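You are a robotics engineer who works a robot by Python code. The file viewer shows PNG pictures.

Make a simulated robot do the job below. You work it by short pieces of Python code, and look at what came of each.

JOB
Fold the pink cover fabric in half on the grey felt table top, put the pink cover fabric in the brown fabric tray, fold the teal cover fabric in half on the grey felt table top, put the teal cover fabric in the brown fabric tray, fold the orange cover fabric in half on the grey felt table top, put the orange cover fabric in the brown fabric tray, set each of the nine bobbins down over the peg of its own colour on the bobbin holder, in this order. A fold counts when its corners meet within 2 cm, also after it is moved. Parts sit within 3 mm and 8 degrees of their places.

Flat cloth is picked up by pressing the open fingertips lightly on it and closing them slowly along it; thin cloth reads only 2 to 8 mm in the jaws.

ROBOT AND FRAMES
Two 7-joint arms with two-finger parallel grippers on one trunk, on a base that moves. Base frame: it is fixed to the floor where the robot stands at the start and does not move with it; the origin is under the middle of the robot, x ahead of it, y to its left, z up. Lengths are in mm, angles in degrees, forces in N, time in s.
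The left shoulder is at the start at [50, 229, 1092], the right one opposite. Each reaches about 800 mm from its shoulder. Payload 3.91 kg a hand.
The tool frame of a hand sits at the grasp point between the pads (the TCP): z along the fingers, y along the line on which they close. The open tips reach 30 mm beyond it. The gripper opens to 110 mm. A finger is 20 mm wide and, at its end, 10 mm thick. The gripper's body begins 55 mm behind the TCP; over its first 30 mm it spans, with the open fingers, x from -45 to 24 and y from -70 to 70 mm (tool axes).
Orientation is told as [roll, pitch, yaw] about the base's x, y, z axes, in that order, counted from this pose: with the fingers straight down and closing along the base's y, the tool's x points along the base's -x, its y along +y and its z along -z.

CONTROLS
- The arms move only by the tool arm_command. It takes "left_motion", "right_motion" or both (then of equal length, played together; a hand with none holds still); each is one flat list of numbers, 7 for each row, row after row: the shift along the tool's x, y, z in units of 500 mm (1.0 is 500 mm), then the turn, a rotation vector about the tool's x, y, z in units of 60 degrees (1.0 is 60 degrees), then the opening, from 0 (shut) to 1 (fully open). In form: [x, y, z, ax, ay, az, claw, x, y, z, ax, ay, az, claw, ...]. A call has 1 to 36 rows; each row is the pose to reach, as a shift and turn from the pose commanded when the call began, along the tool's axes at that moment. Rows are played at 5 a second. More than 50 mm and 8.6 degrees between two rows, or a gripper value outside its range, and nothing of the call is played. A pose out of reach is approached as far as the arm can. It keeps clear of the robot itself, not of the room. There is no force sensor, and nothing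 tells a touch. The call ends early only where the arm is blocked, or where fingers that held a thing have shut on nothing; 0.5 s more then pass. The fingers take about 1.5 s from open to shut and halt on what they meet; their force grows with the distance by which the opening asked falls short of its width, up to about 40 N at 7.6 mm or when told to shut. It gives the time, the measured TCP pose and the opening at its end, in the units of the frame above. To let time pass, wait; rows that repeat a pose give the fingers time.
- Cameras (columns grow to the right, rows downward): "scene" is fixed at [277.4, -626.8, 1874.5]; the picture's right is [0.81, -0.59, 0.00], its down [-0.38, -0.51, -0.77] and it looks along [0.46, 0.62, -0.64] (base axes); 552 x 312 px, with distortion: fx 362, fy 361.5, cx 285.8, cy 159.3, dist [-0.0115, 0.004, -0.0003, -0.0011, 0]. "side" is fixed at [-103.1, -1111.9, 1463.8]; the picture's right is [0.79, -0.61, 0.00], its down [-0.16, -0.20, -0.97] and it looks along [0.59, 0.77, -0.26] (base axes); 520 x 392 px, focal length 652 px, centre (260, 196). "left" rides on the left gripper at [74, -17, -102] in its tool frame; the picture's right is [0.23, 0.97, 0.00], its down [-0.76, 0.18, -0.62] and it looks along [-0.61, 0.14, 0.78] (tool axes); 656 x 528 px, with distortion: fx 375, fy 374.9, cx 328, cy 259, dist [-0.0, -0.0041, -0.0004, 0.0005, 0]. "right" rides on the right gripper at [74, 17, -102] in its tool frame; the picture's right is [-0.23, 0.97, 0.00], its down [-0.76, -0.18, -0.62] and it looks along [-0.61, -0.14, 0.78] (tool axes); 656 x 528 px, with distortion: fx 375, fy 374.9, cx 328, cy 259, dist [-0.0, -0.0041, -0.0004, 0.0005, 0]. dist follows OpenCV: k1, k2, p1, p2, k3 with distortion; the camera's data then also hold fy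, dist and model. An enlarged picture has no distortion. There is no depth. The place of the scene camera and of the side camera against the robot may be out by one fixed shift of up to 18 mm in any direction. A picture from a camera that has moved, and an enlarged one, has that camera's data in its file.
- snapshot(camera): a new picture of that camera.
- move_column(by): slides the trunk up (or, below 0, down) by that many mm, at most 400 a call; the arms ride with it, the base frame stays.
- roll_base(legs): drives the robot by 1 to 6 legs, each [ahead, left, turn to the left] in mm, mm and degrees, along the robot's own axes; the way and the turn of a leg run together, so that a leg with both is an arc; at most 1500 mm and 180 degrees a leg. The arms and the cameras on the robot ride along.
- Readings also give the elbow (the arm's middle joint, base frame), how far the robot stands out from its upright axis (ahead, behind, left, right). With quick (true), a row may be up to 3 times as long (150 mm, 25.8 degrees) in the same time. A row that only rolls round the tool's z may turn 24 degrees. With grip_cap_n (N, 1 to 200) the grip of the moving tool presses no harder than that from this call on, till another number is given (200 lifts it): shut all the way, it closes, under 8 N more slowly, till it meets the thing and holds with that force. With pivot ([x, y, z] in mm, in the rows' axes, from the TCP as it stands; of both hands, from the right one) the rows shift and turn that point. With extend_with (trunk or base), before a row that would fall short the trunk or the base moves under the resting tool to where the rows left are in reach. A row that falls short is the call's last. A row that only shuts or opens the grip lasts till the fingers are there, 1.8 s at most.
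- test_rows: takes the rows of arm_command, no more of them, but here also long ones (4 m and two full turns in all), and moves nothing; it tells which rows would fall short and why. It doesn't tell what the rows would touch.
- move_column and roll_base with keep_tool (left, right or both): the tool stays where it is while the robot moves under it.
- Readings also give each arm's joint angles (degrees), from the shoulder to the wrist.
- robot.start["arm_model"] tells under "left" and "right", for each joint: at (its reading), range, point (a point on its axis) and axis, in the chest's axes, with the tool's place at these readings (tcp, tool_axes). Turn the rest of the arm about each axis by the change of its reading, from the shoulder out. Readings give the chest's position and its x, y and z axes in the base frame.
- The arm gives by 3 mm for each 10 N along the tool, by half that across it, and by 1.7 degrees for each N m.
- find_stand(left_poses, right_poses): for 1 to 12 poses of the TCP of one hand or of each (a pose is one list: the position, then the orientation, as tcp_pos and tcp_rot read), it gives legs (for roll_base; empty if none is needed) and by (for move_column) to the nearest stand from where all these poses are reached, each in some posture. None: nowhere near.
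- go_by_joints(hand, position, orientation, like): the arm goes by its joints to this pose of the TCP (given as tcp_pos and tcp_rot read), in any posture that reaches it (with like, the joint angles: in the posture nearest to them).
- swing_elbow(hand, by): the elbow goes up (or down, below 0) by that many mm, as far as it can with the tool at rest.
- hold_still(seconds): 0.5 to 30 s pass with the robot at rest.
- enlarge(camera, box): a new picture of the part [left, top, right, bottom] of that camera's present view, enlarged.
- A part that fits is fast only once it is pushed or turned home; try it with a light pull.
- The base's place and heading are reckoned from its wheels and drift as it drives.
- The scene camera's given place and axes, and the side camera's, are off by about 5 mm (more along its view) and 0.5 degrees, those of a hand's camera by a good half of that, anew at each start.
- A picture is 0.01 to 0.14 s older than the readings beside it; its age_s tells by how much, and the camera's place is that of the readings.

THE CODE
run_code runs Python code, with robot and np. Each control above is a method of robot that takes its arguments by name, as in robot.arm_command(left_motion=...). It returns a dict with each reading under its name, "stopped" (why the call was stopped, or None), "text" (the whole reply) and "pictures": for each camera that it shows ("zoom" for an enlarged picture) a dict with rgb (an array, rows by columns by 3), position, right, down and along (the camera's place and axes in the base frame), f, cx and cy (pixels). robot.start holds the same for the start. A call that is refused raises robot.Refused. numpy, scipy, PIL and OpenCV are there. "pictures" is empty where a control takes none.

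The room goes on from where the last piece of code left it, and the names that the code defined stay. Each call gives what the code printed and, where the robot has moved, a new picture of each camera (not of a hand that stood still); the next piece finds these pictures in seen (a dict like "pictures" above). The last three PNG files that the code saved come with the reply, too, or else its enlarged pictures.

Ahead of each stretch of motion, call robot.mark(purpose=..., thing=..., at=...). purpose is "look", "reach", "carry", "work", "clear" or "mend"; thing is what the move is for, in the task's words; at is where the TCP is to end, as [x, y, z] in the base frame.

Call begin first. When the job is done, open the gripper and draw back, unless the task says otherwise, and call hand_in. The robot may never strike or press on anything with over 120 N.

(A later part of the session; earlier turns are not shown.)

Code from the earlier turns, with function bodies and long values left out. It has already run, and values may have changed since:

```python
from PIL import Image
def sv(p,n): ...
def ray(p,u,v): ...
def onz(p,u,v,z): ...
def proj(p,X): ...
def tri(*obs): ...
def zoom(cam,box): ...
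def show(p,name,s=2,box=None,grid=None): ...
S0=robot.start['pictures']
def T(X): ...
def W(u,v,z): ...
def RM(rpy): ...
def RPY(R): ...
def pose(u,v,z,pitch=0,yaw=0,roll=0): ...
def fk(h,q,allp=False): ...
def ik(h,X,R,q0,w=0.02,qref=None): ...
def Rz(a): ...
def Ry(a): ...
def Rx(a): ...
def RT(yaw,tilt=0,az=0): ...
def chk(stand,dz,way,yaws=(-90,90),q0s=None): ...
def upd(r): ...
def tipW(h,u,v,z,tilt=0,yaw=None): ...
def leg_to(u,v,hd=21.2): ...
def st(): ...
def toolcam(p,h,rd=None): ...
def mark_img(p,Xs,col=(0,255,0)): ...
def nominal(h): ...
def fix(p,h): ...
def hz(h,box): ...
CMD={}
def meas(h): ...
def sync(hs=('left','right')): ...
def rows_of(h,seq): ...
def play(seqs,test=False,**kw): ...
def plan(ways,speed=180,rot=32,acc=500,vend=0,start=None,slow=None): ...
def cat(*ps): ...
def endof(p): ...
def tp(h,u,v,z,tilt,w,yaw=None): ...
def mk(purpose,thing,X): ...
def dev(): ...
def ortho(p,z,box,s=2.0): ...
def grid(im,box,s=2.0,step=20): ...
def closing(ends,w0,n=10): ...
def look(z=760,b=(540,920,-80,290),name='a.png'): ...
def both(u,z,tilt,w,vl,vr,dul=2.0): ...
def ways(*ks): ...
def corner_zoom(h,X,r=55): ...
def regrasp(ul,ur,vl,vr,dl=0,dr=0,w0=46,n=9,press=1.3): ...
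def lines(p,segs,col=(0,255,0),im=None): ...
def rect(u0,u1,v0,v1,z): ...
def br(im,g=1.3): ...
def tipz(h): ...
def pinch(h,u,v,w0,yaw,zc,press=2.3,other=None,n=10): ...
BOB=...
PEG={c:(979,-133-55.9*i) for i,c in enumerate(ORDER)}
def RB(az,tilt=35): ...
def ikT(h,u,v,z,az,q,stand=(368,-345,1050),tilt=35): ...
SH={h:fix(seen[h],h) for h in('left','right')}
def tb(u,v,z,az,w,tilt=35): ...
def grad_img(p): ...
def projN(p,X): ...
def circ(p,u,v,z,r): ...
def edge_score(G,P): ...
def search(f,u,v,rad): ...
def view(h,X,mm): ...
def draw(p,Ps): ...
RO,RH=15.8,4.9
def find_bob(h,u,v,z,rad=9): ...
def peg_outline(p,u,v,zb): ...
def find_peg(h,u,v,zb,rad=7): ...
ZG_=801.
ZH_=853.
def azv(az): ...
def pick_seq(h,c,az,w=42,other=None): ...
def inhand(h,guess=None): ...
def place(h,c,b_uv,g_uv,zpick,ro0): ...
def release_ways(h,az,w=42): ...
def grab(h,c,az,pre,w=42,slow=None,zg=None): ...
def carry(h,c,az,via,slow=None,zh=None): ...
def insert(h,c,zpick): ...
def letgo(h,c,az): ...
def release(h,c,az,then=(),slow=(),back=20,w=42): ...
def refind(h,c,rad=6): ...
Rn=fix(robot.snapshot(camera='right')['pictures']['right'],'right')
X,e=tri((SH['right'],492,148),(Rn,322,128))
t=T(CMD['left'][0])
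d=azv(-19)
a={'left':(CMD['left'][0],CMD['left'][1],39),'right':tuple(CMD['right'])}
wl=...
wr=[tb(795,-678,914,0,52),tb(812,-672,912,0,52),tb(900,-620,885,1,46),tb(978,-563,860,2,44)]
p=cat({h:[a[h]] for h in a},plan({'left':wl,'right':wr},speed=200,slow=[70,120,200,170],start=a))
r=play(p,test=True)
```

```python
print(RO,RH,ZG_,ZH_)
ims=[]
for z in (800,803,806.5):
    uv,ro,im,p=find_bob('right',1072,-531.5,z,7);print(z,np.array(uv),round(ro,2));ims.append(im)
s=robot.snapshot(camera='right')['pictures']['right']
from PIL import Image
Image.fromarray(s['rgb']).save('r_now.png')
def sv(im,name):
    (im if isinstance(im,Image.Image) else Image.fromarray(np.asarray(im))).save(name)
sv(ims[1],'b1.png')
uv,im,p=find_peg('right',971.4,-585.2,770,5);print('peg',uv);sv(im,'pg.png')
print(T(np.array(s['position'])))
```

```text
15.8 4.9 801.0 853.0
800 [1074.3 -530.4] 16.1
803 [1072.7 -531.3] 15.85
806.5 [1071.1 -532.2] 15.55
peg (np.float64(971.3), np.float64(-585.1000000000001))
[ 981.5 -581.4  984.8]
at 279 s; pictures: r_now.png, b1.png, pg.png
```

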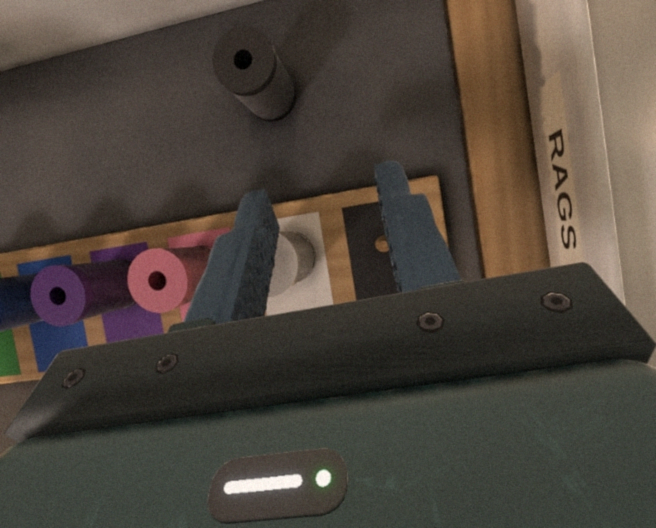

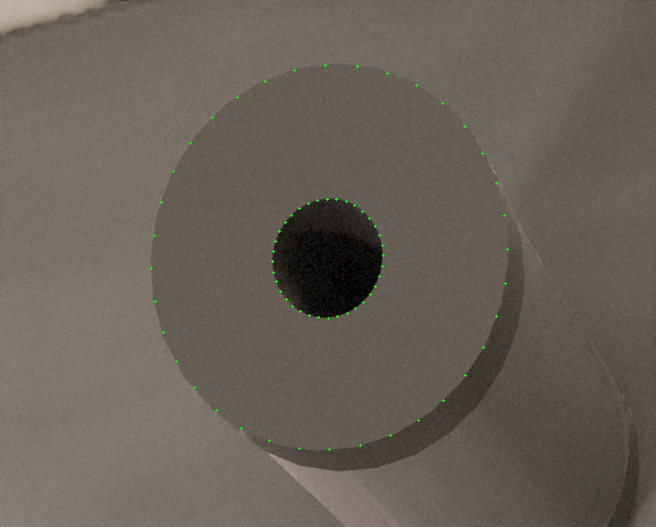

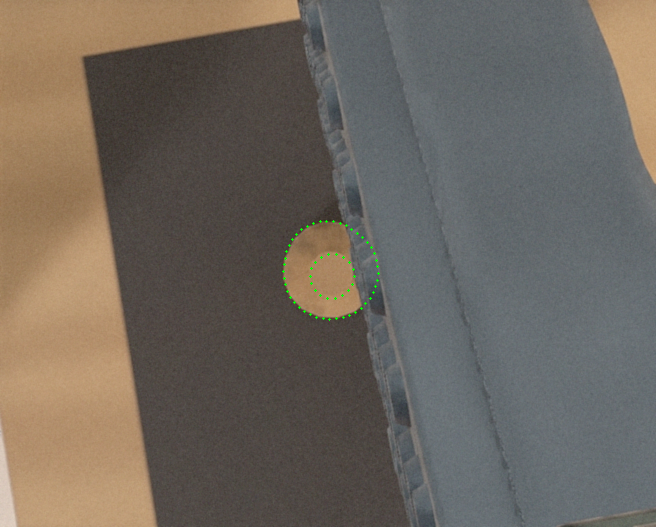

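```python
BOB['black']=(1073.8,-530.8);PEG['black']=(971.3,-585.1)
zp=grab('right','black',2,[],w=44,zg=797)
print(zp)
if zp:
    X,R=meas('right');t=T(X)
    for dz in (2,5,8,11):
        uv,ro,im,p=find_bob('right',t[0],t[1],t[2]+dz,5);print(dz,np.array(uv)-t[:2],round(ro,2))
    sv(im,'b1.png')
```

```text
black grip 31.6 [1073.5 -531.1  795.3] elbow [ 699.7 -662.9 1012.2]
795.3
2 [ 1.  -0.3] 17.05
5 [ 0.9 -0.5] 16.5
8 [ 0.8 -0.9] 16.05
11 [ 0.9 -1.4] 15.7
at 282 s; pictures: scene, right, side, b1.png
```

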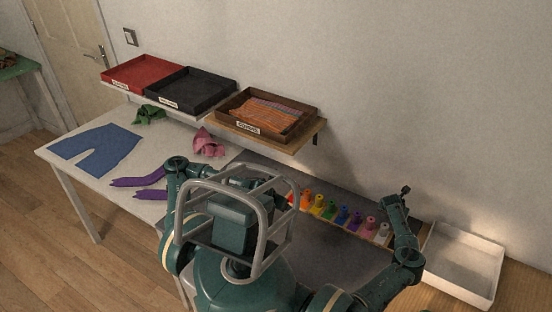

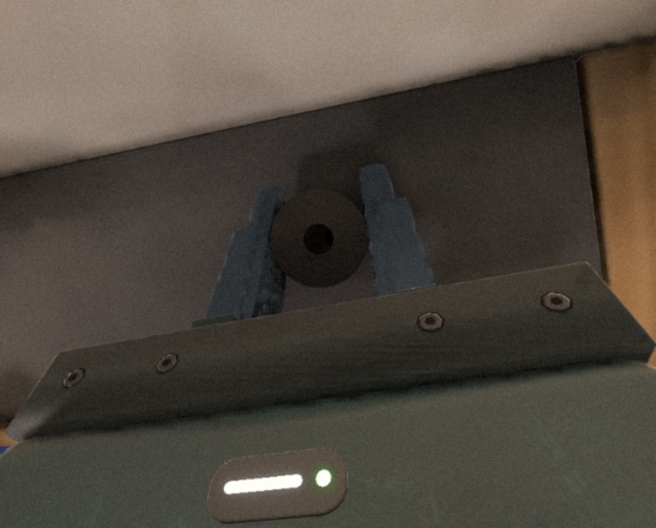

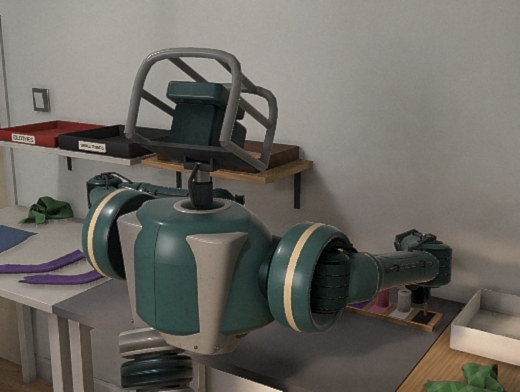

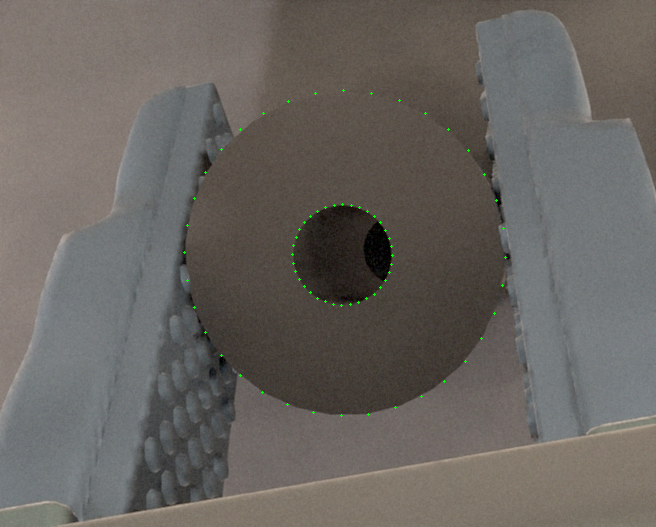

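```python
ok=carry('right','black',2,[tb(1071,-533,822,2,0),tb(1030,-568,848,2,0)],zh=850)
print(ok)
if ok:
    ok,im=insert('right','black',zp);sv(im,'b1.png');print(ok)
st()
```

```text
True
hover offset [-1.1  1.1] r 16.05 elbow [ 636.5 -781.1 1051.2]
black at [ 971.  -585.1] peg [ 971.3 -585.1] r 16.05 give [ 0.2 -0.2 -1.3] ok True
True
left tcp [ 789.8 -169.9  909.5] tip [ 807.1 -170.   885. ] rot [   0.3   35.1 -158.7] w 78.6 q [ 92.  54. -90. 134.  58. -85. -98.]
right tcp [ 970.4 -584.3  808.4] tip [ 987.5 -583.7  783.8] rot [  -0.1   34.8 -157.2] w 31.6 q [  86.   44. -100.   89.   59.  -54. -125.]
base [ 358.3 -344.5] 20.6 chest [ 357.9 -343.7 1051.3] t 285.6 stopped None
at 286 s; pictures: scene, right, side, b1.png
```

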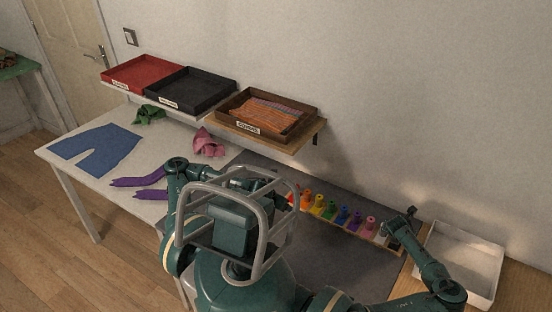

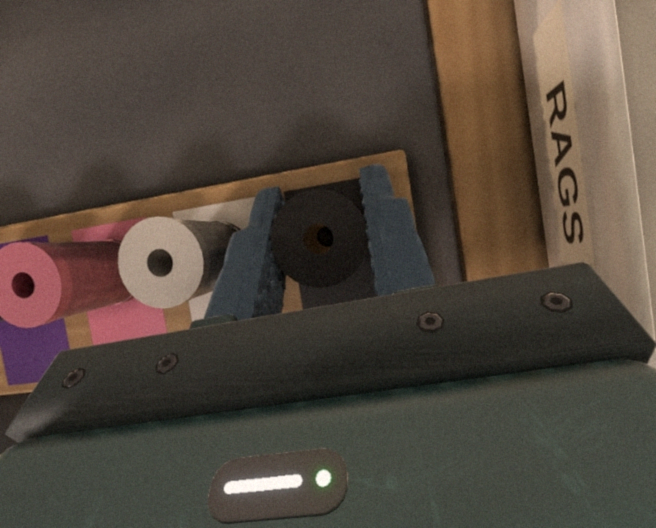

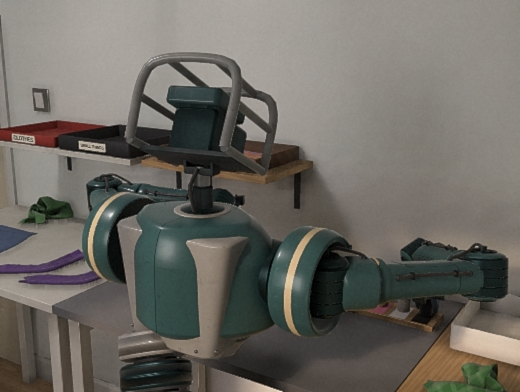

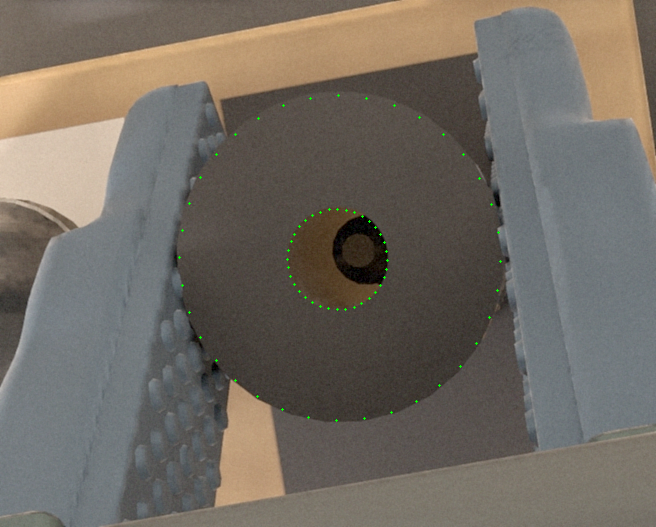

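```python
for z in (812,814,816,818):
    uv,ro,im,p=find_bob('right',972,-529,z,6);print('white',z,np.array(uv),round(ro,2))
p={'right':[tb(820,-560,915,2,80)]}
print(robot.test_rows(right_motion=rows_of('right',p['right']))['text'][:300])
```

```text
white 812 [ 972.  -525.8] 16.55
white 814 [ 971.9 -527. ] 16.3
white 816 [ 971.9 -528.2] 16.05
white 818 [ 971.9 -529.5] 15.8
every row is in reach
at 286 s; pictures: scene, side, 529_zoom.png, 531_zoom.png, 533_zoom.png
```

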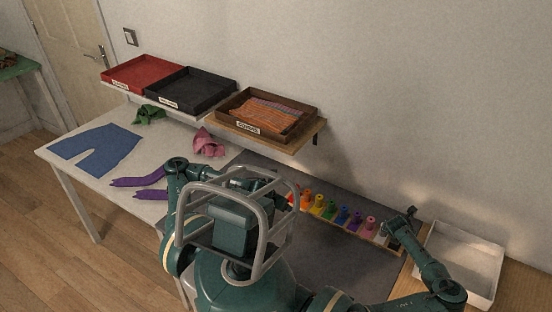

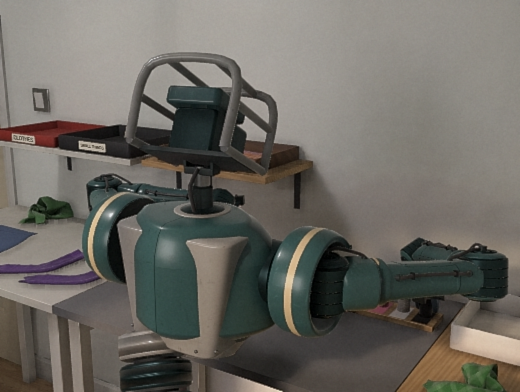

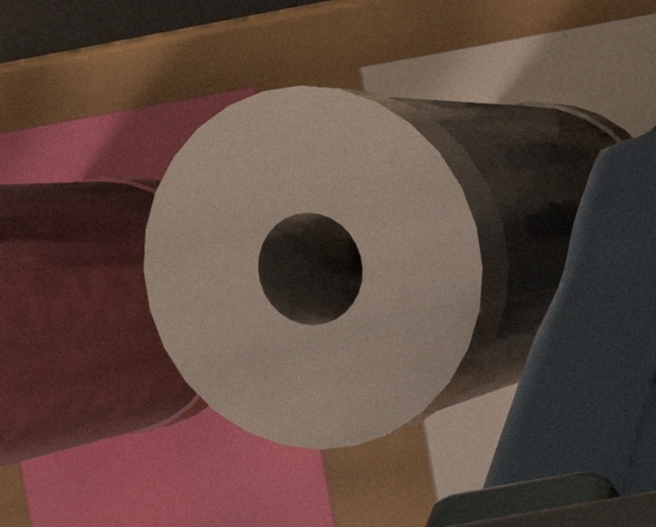

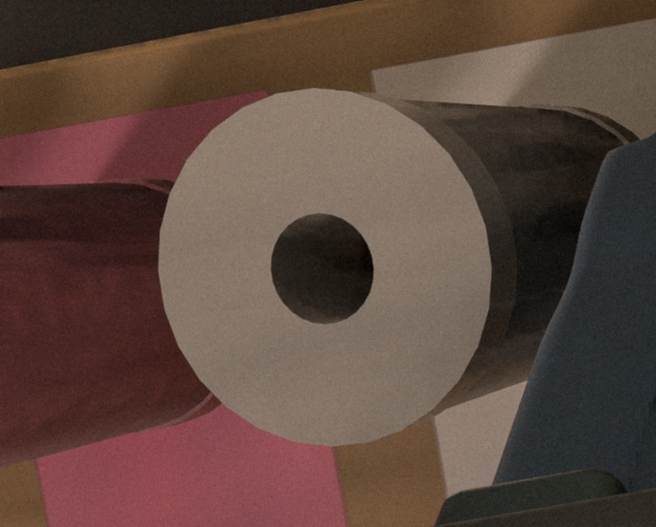

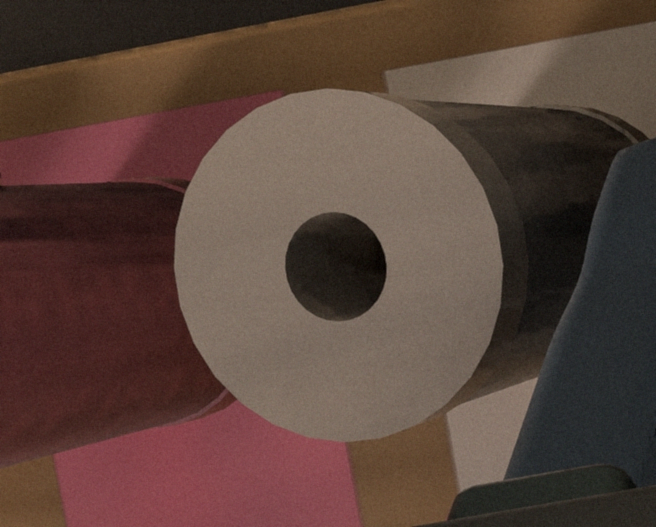

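```python
r=release('right','black',2,then=[tb(830,-560,915,2,80)],slow=[200],back=20,w=40)
st()
for cam,box,n in (('scene',[270,175,420,260],'f1.png'),('scene',[200,75,335,151],'f2.png'),('side',[350,260,470,350],'f3.png')):
    z=robot.enlarge(camera=cam,box=box)['pictures']['zoom'];Image.fromarray(z['rgb']).resize((z['rgb'].shape[1]*2,z['rgb'].shape[0]*2),Image.LANCZOS).save(n)
```

```text
left tcp [ 789.9 -169.7  909.4] tip [ 807.1 -169.9  884.9] rot [   0.3   35.1 -158.7] w 78.6 q [ 92.  54. -89. 134.  58. -85. -99.]
right tcp [ 830.1 -560.4  914.6] tip [ 847.2 -559.9  890. ] rot [   0.2   34.8 -156.6] w 80.7 q [ 100.   59.  -97.  125.   63.  -74. -112.]
base [ 358.3 -344.5] 20.6 chest [ 357.9 -343.4 1050.1] t 288.2 stopped None
at 288 s; pictures: scene, right, side, f1.png, f2.png, f3.png
```

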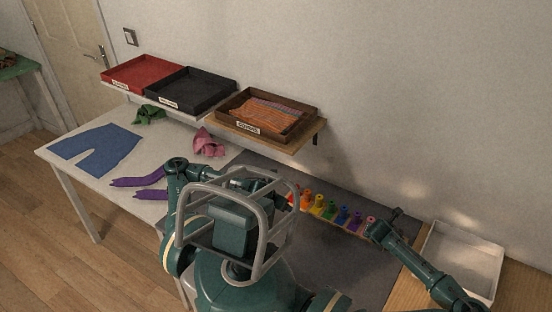

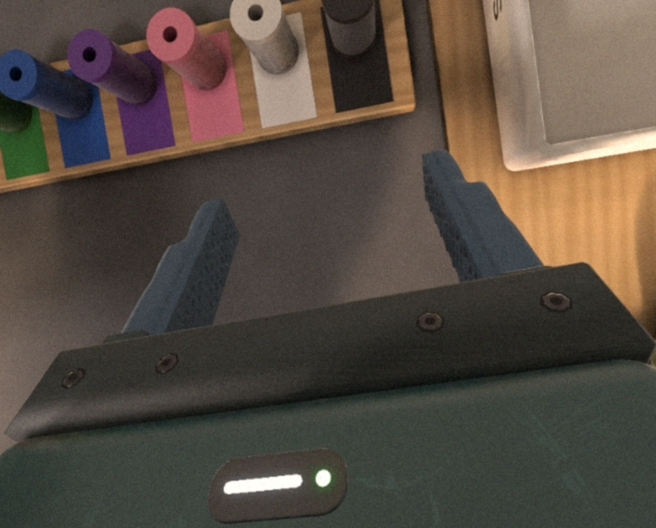

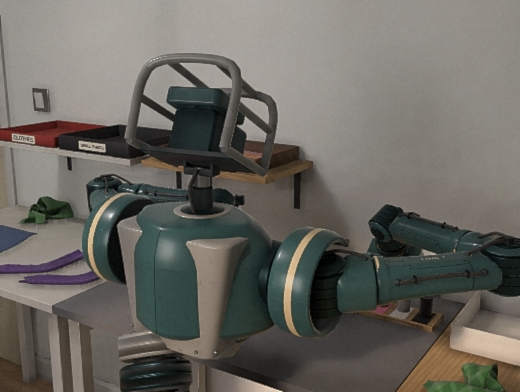

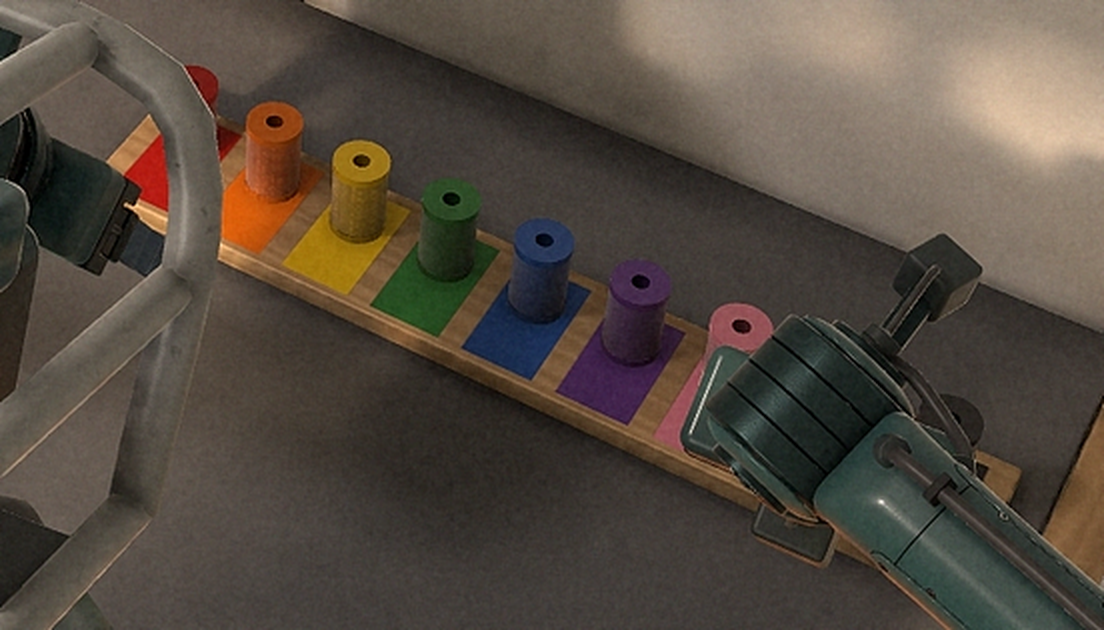

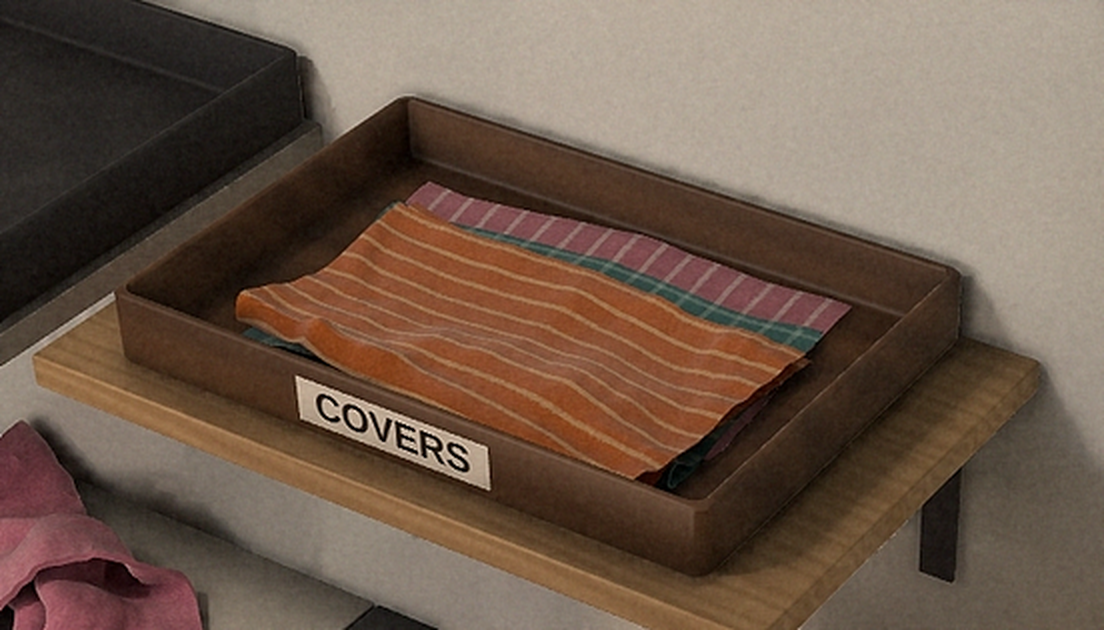

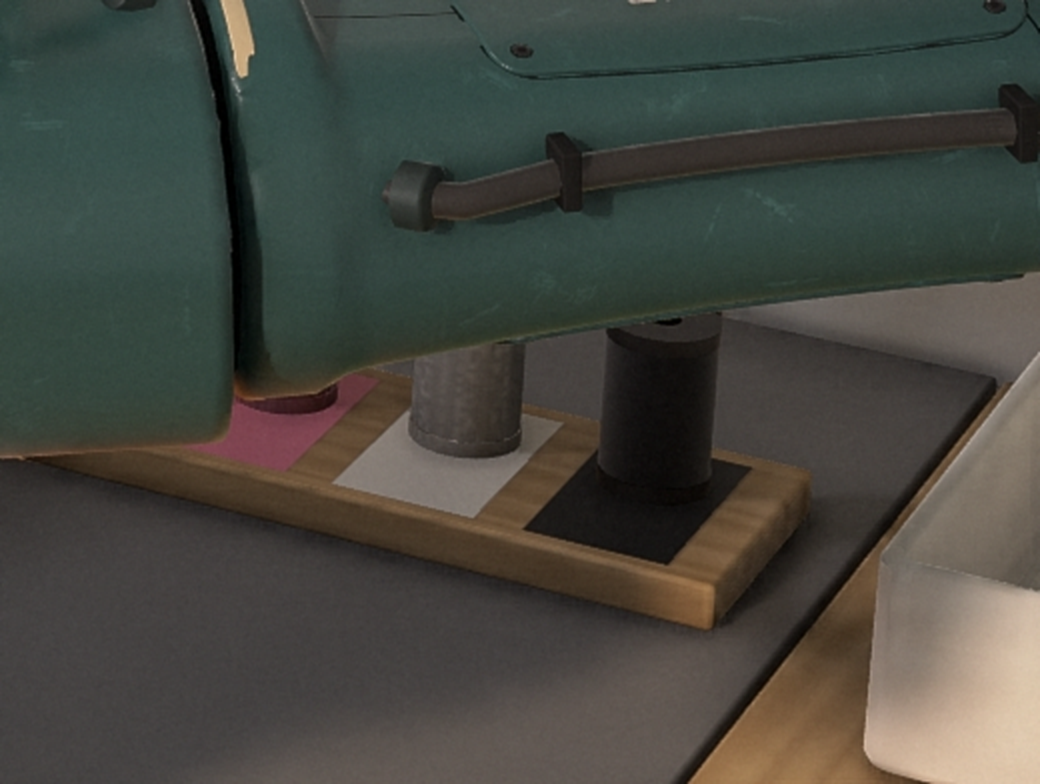

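```python
s=robot.snapshot(camera='left')['pictures']['left'];Image.fromarray(s['rgb']).save('l_now.png')
z=robot.enlarge(camera='left',box=[100,0,500,200])['pictures']['zoom'];Image.fromarray(z['rgb']).save('l_z.png')
```

```text
at 288 s; pictures: l_now.png, l_z.png
```

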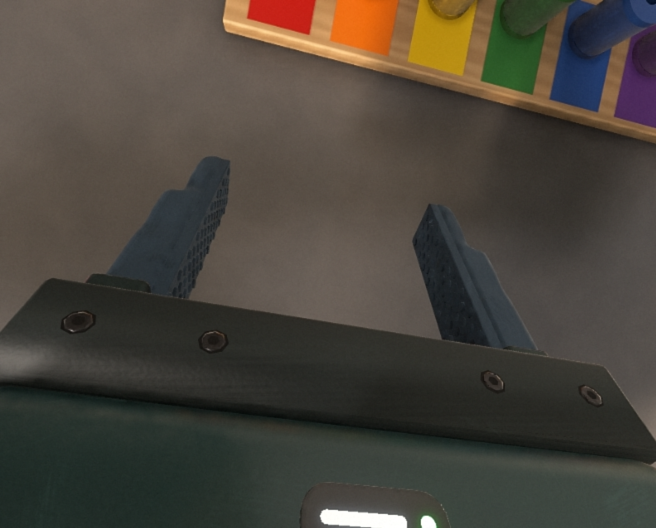

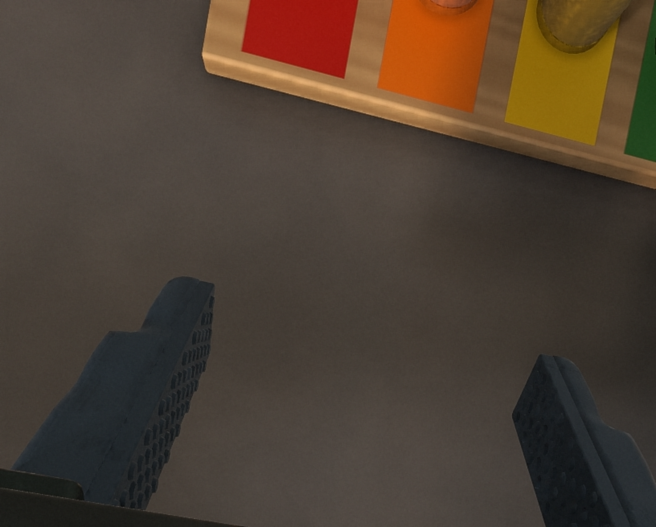

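Request:
hand_in()

```text
Handed in.
```

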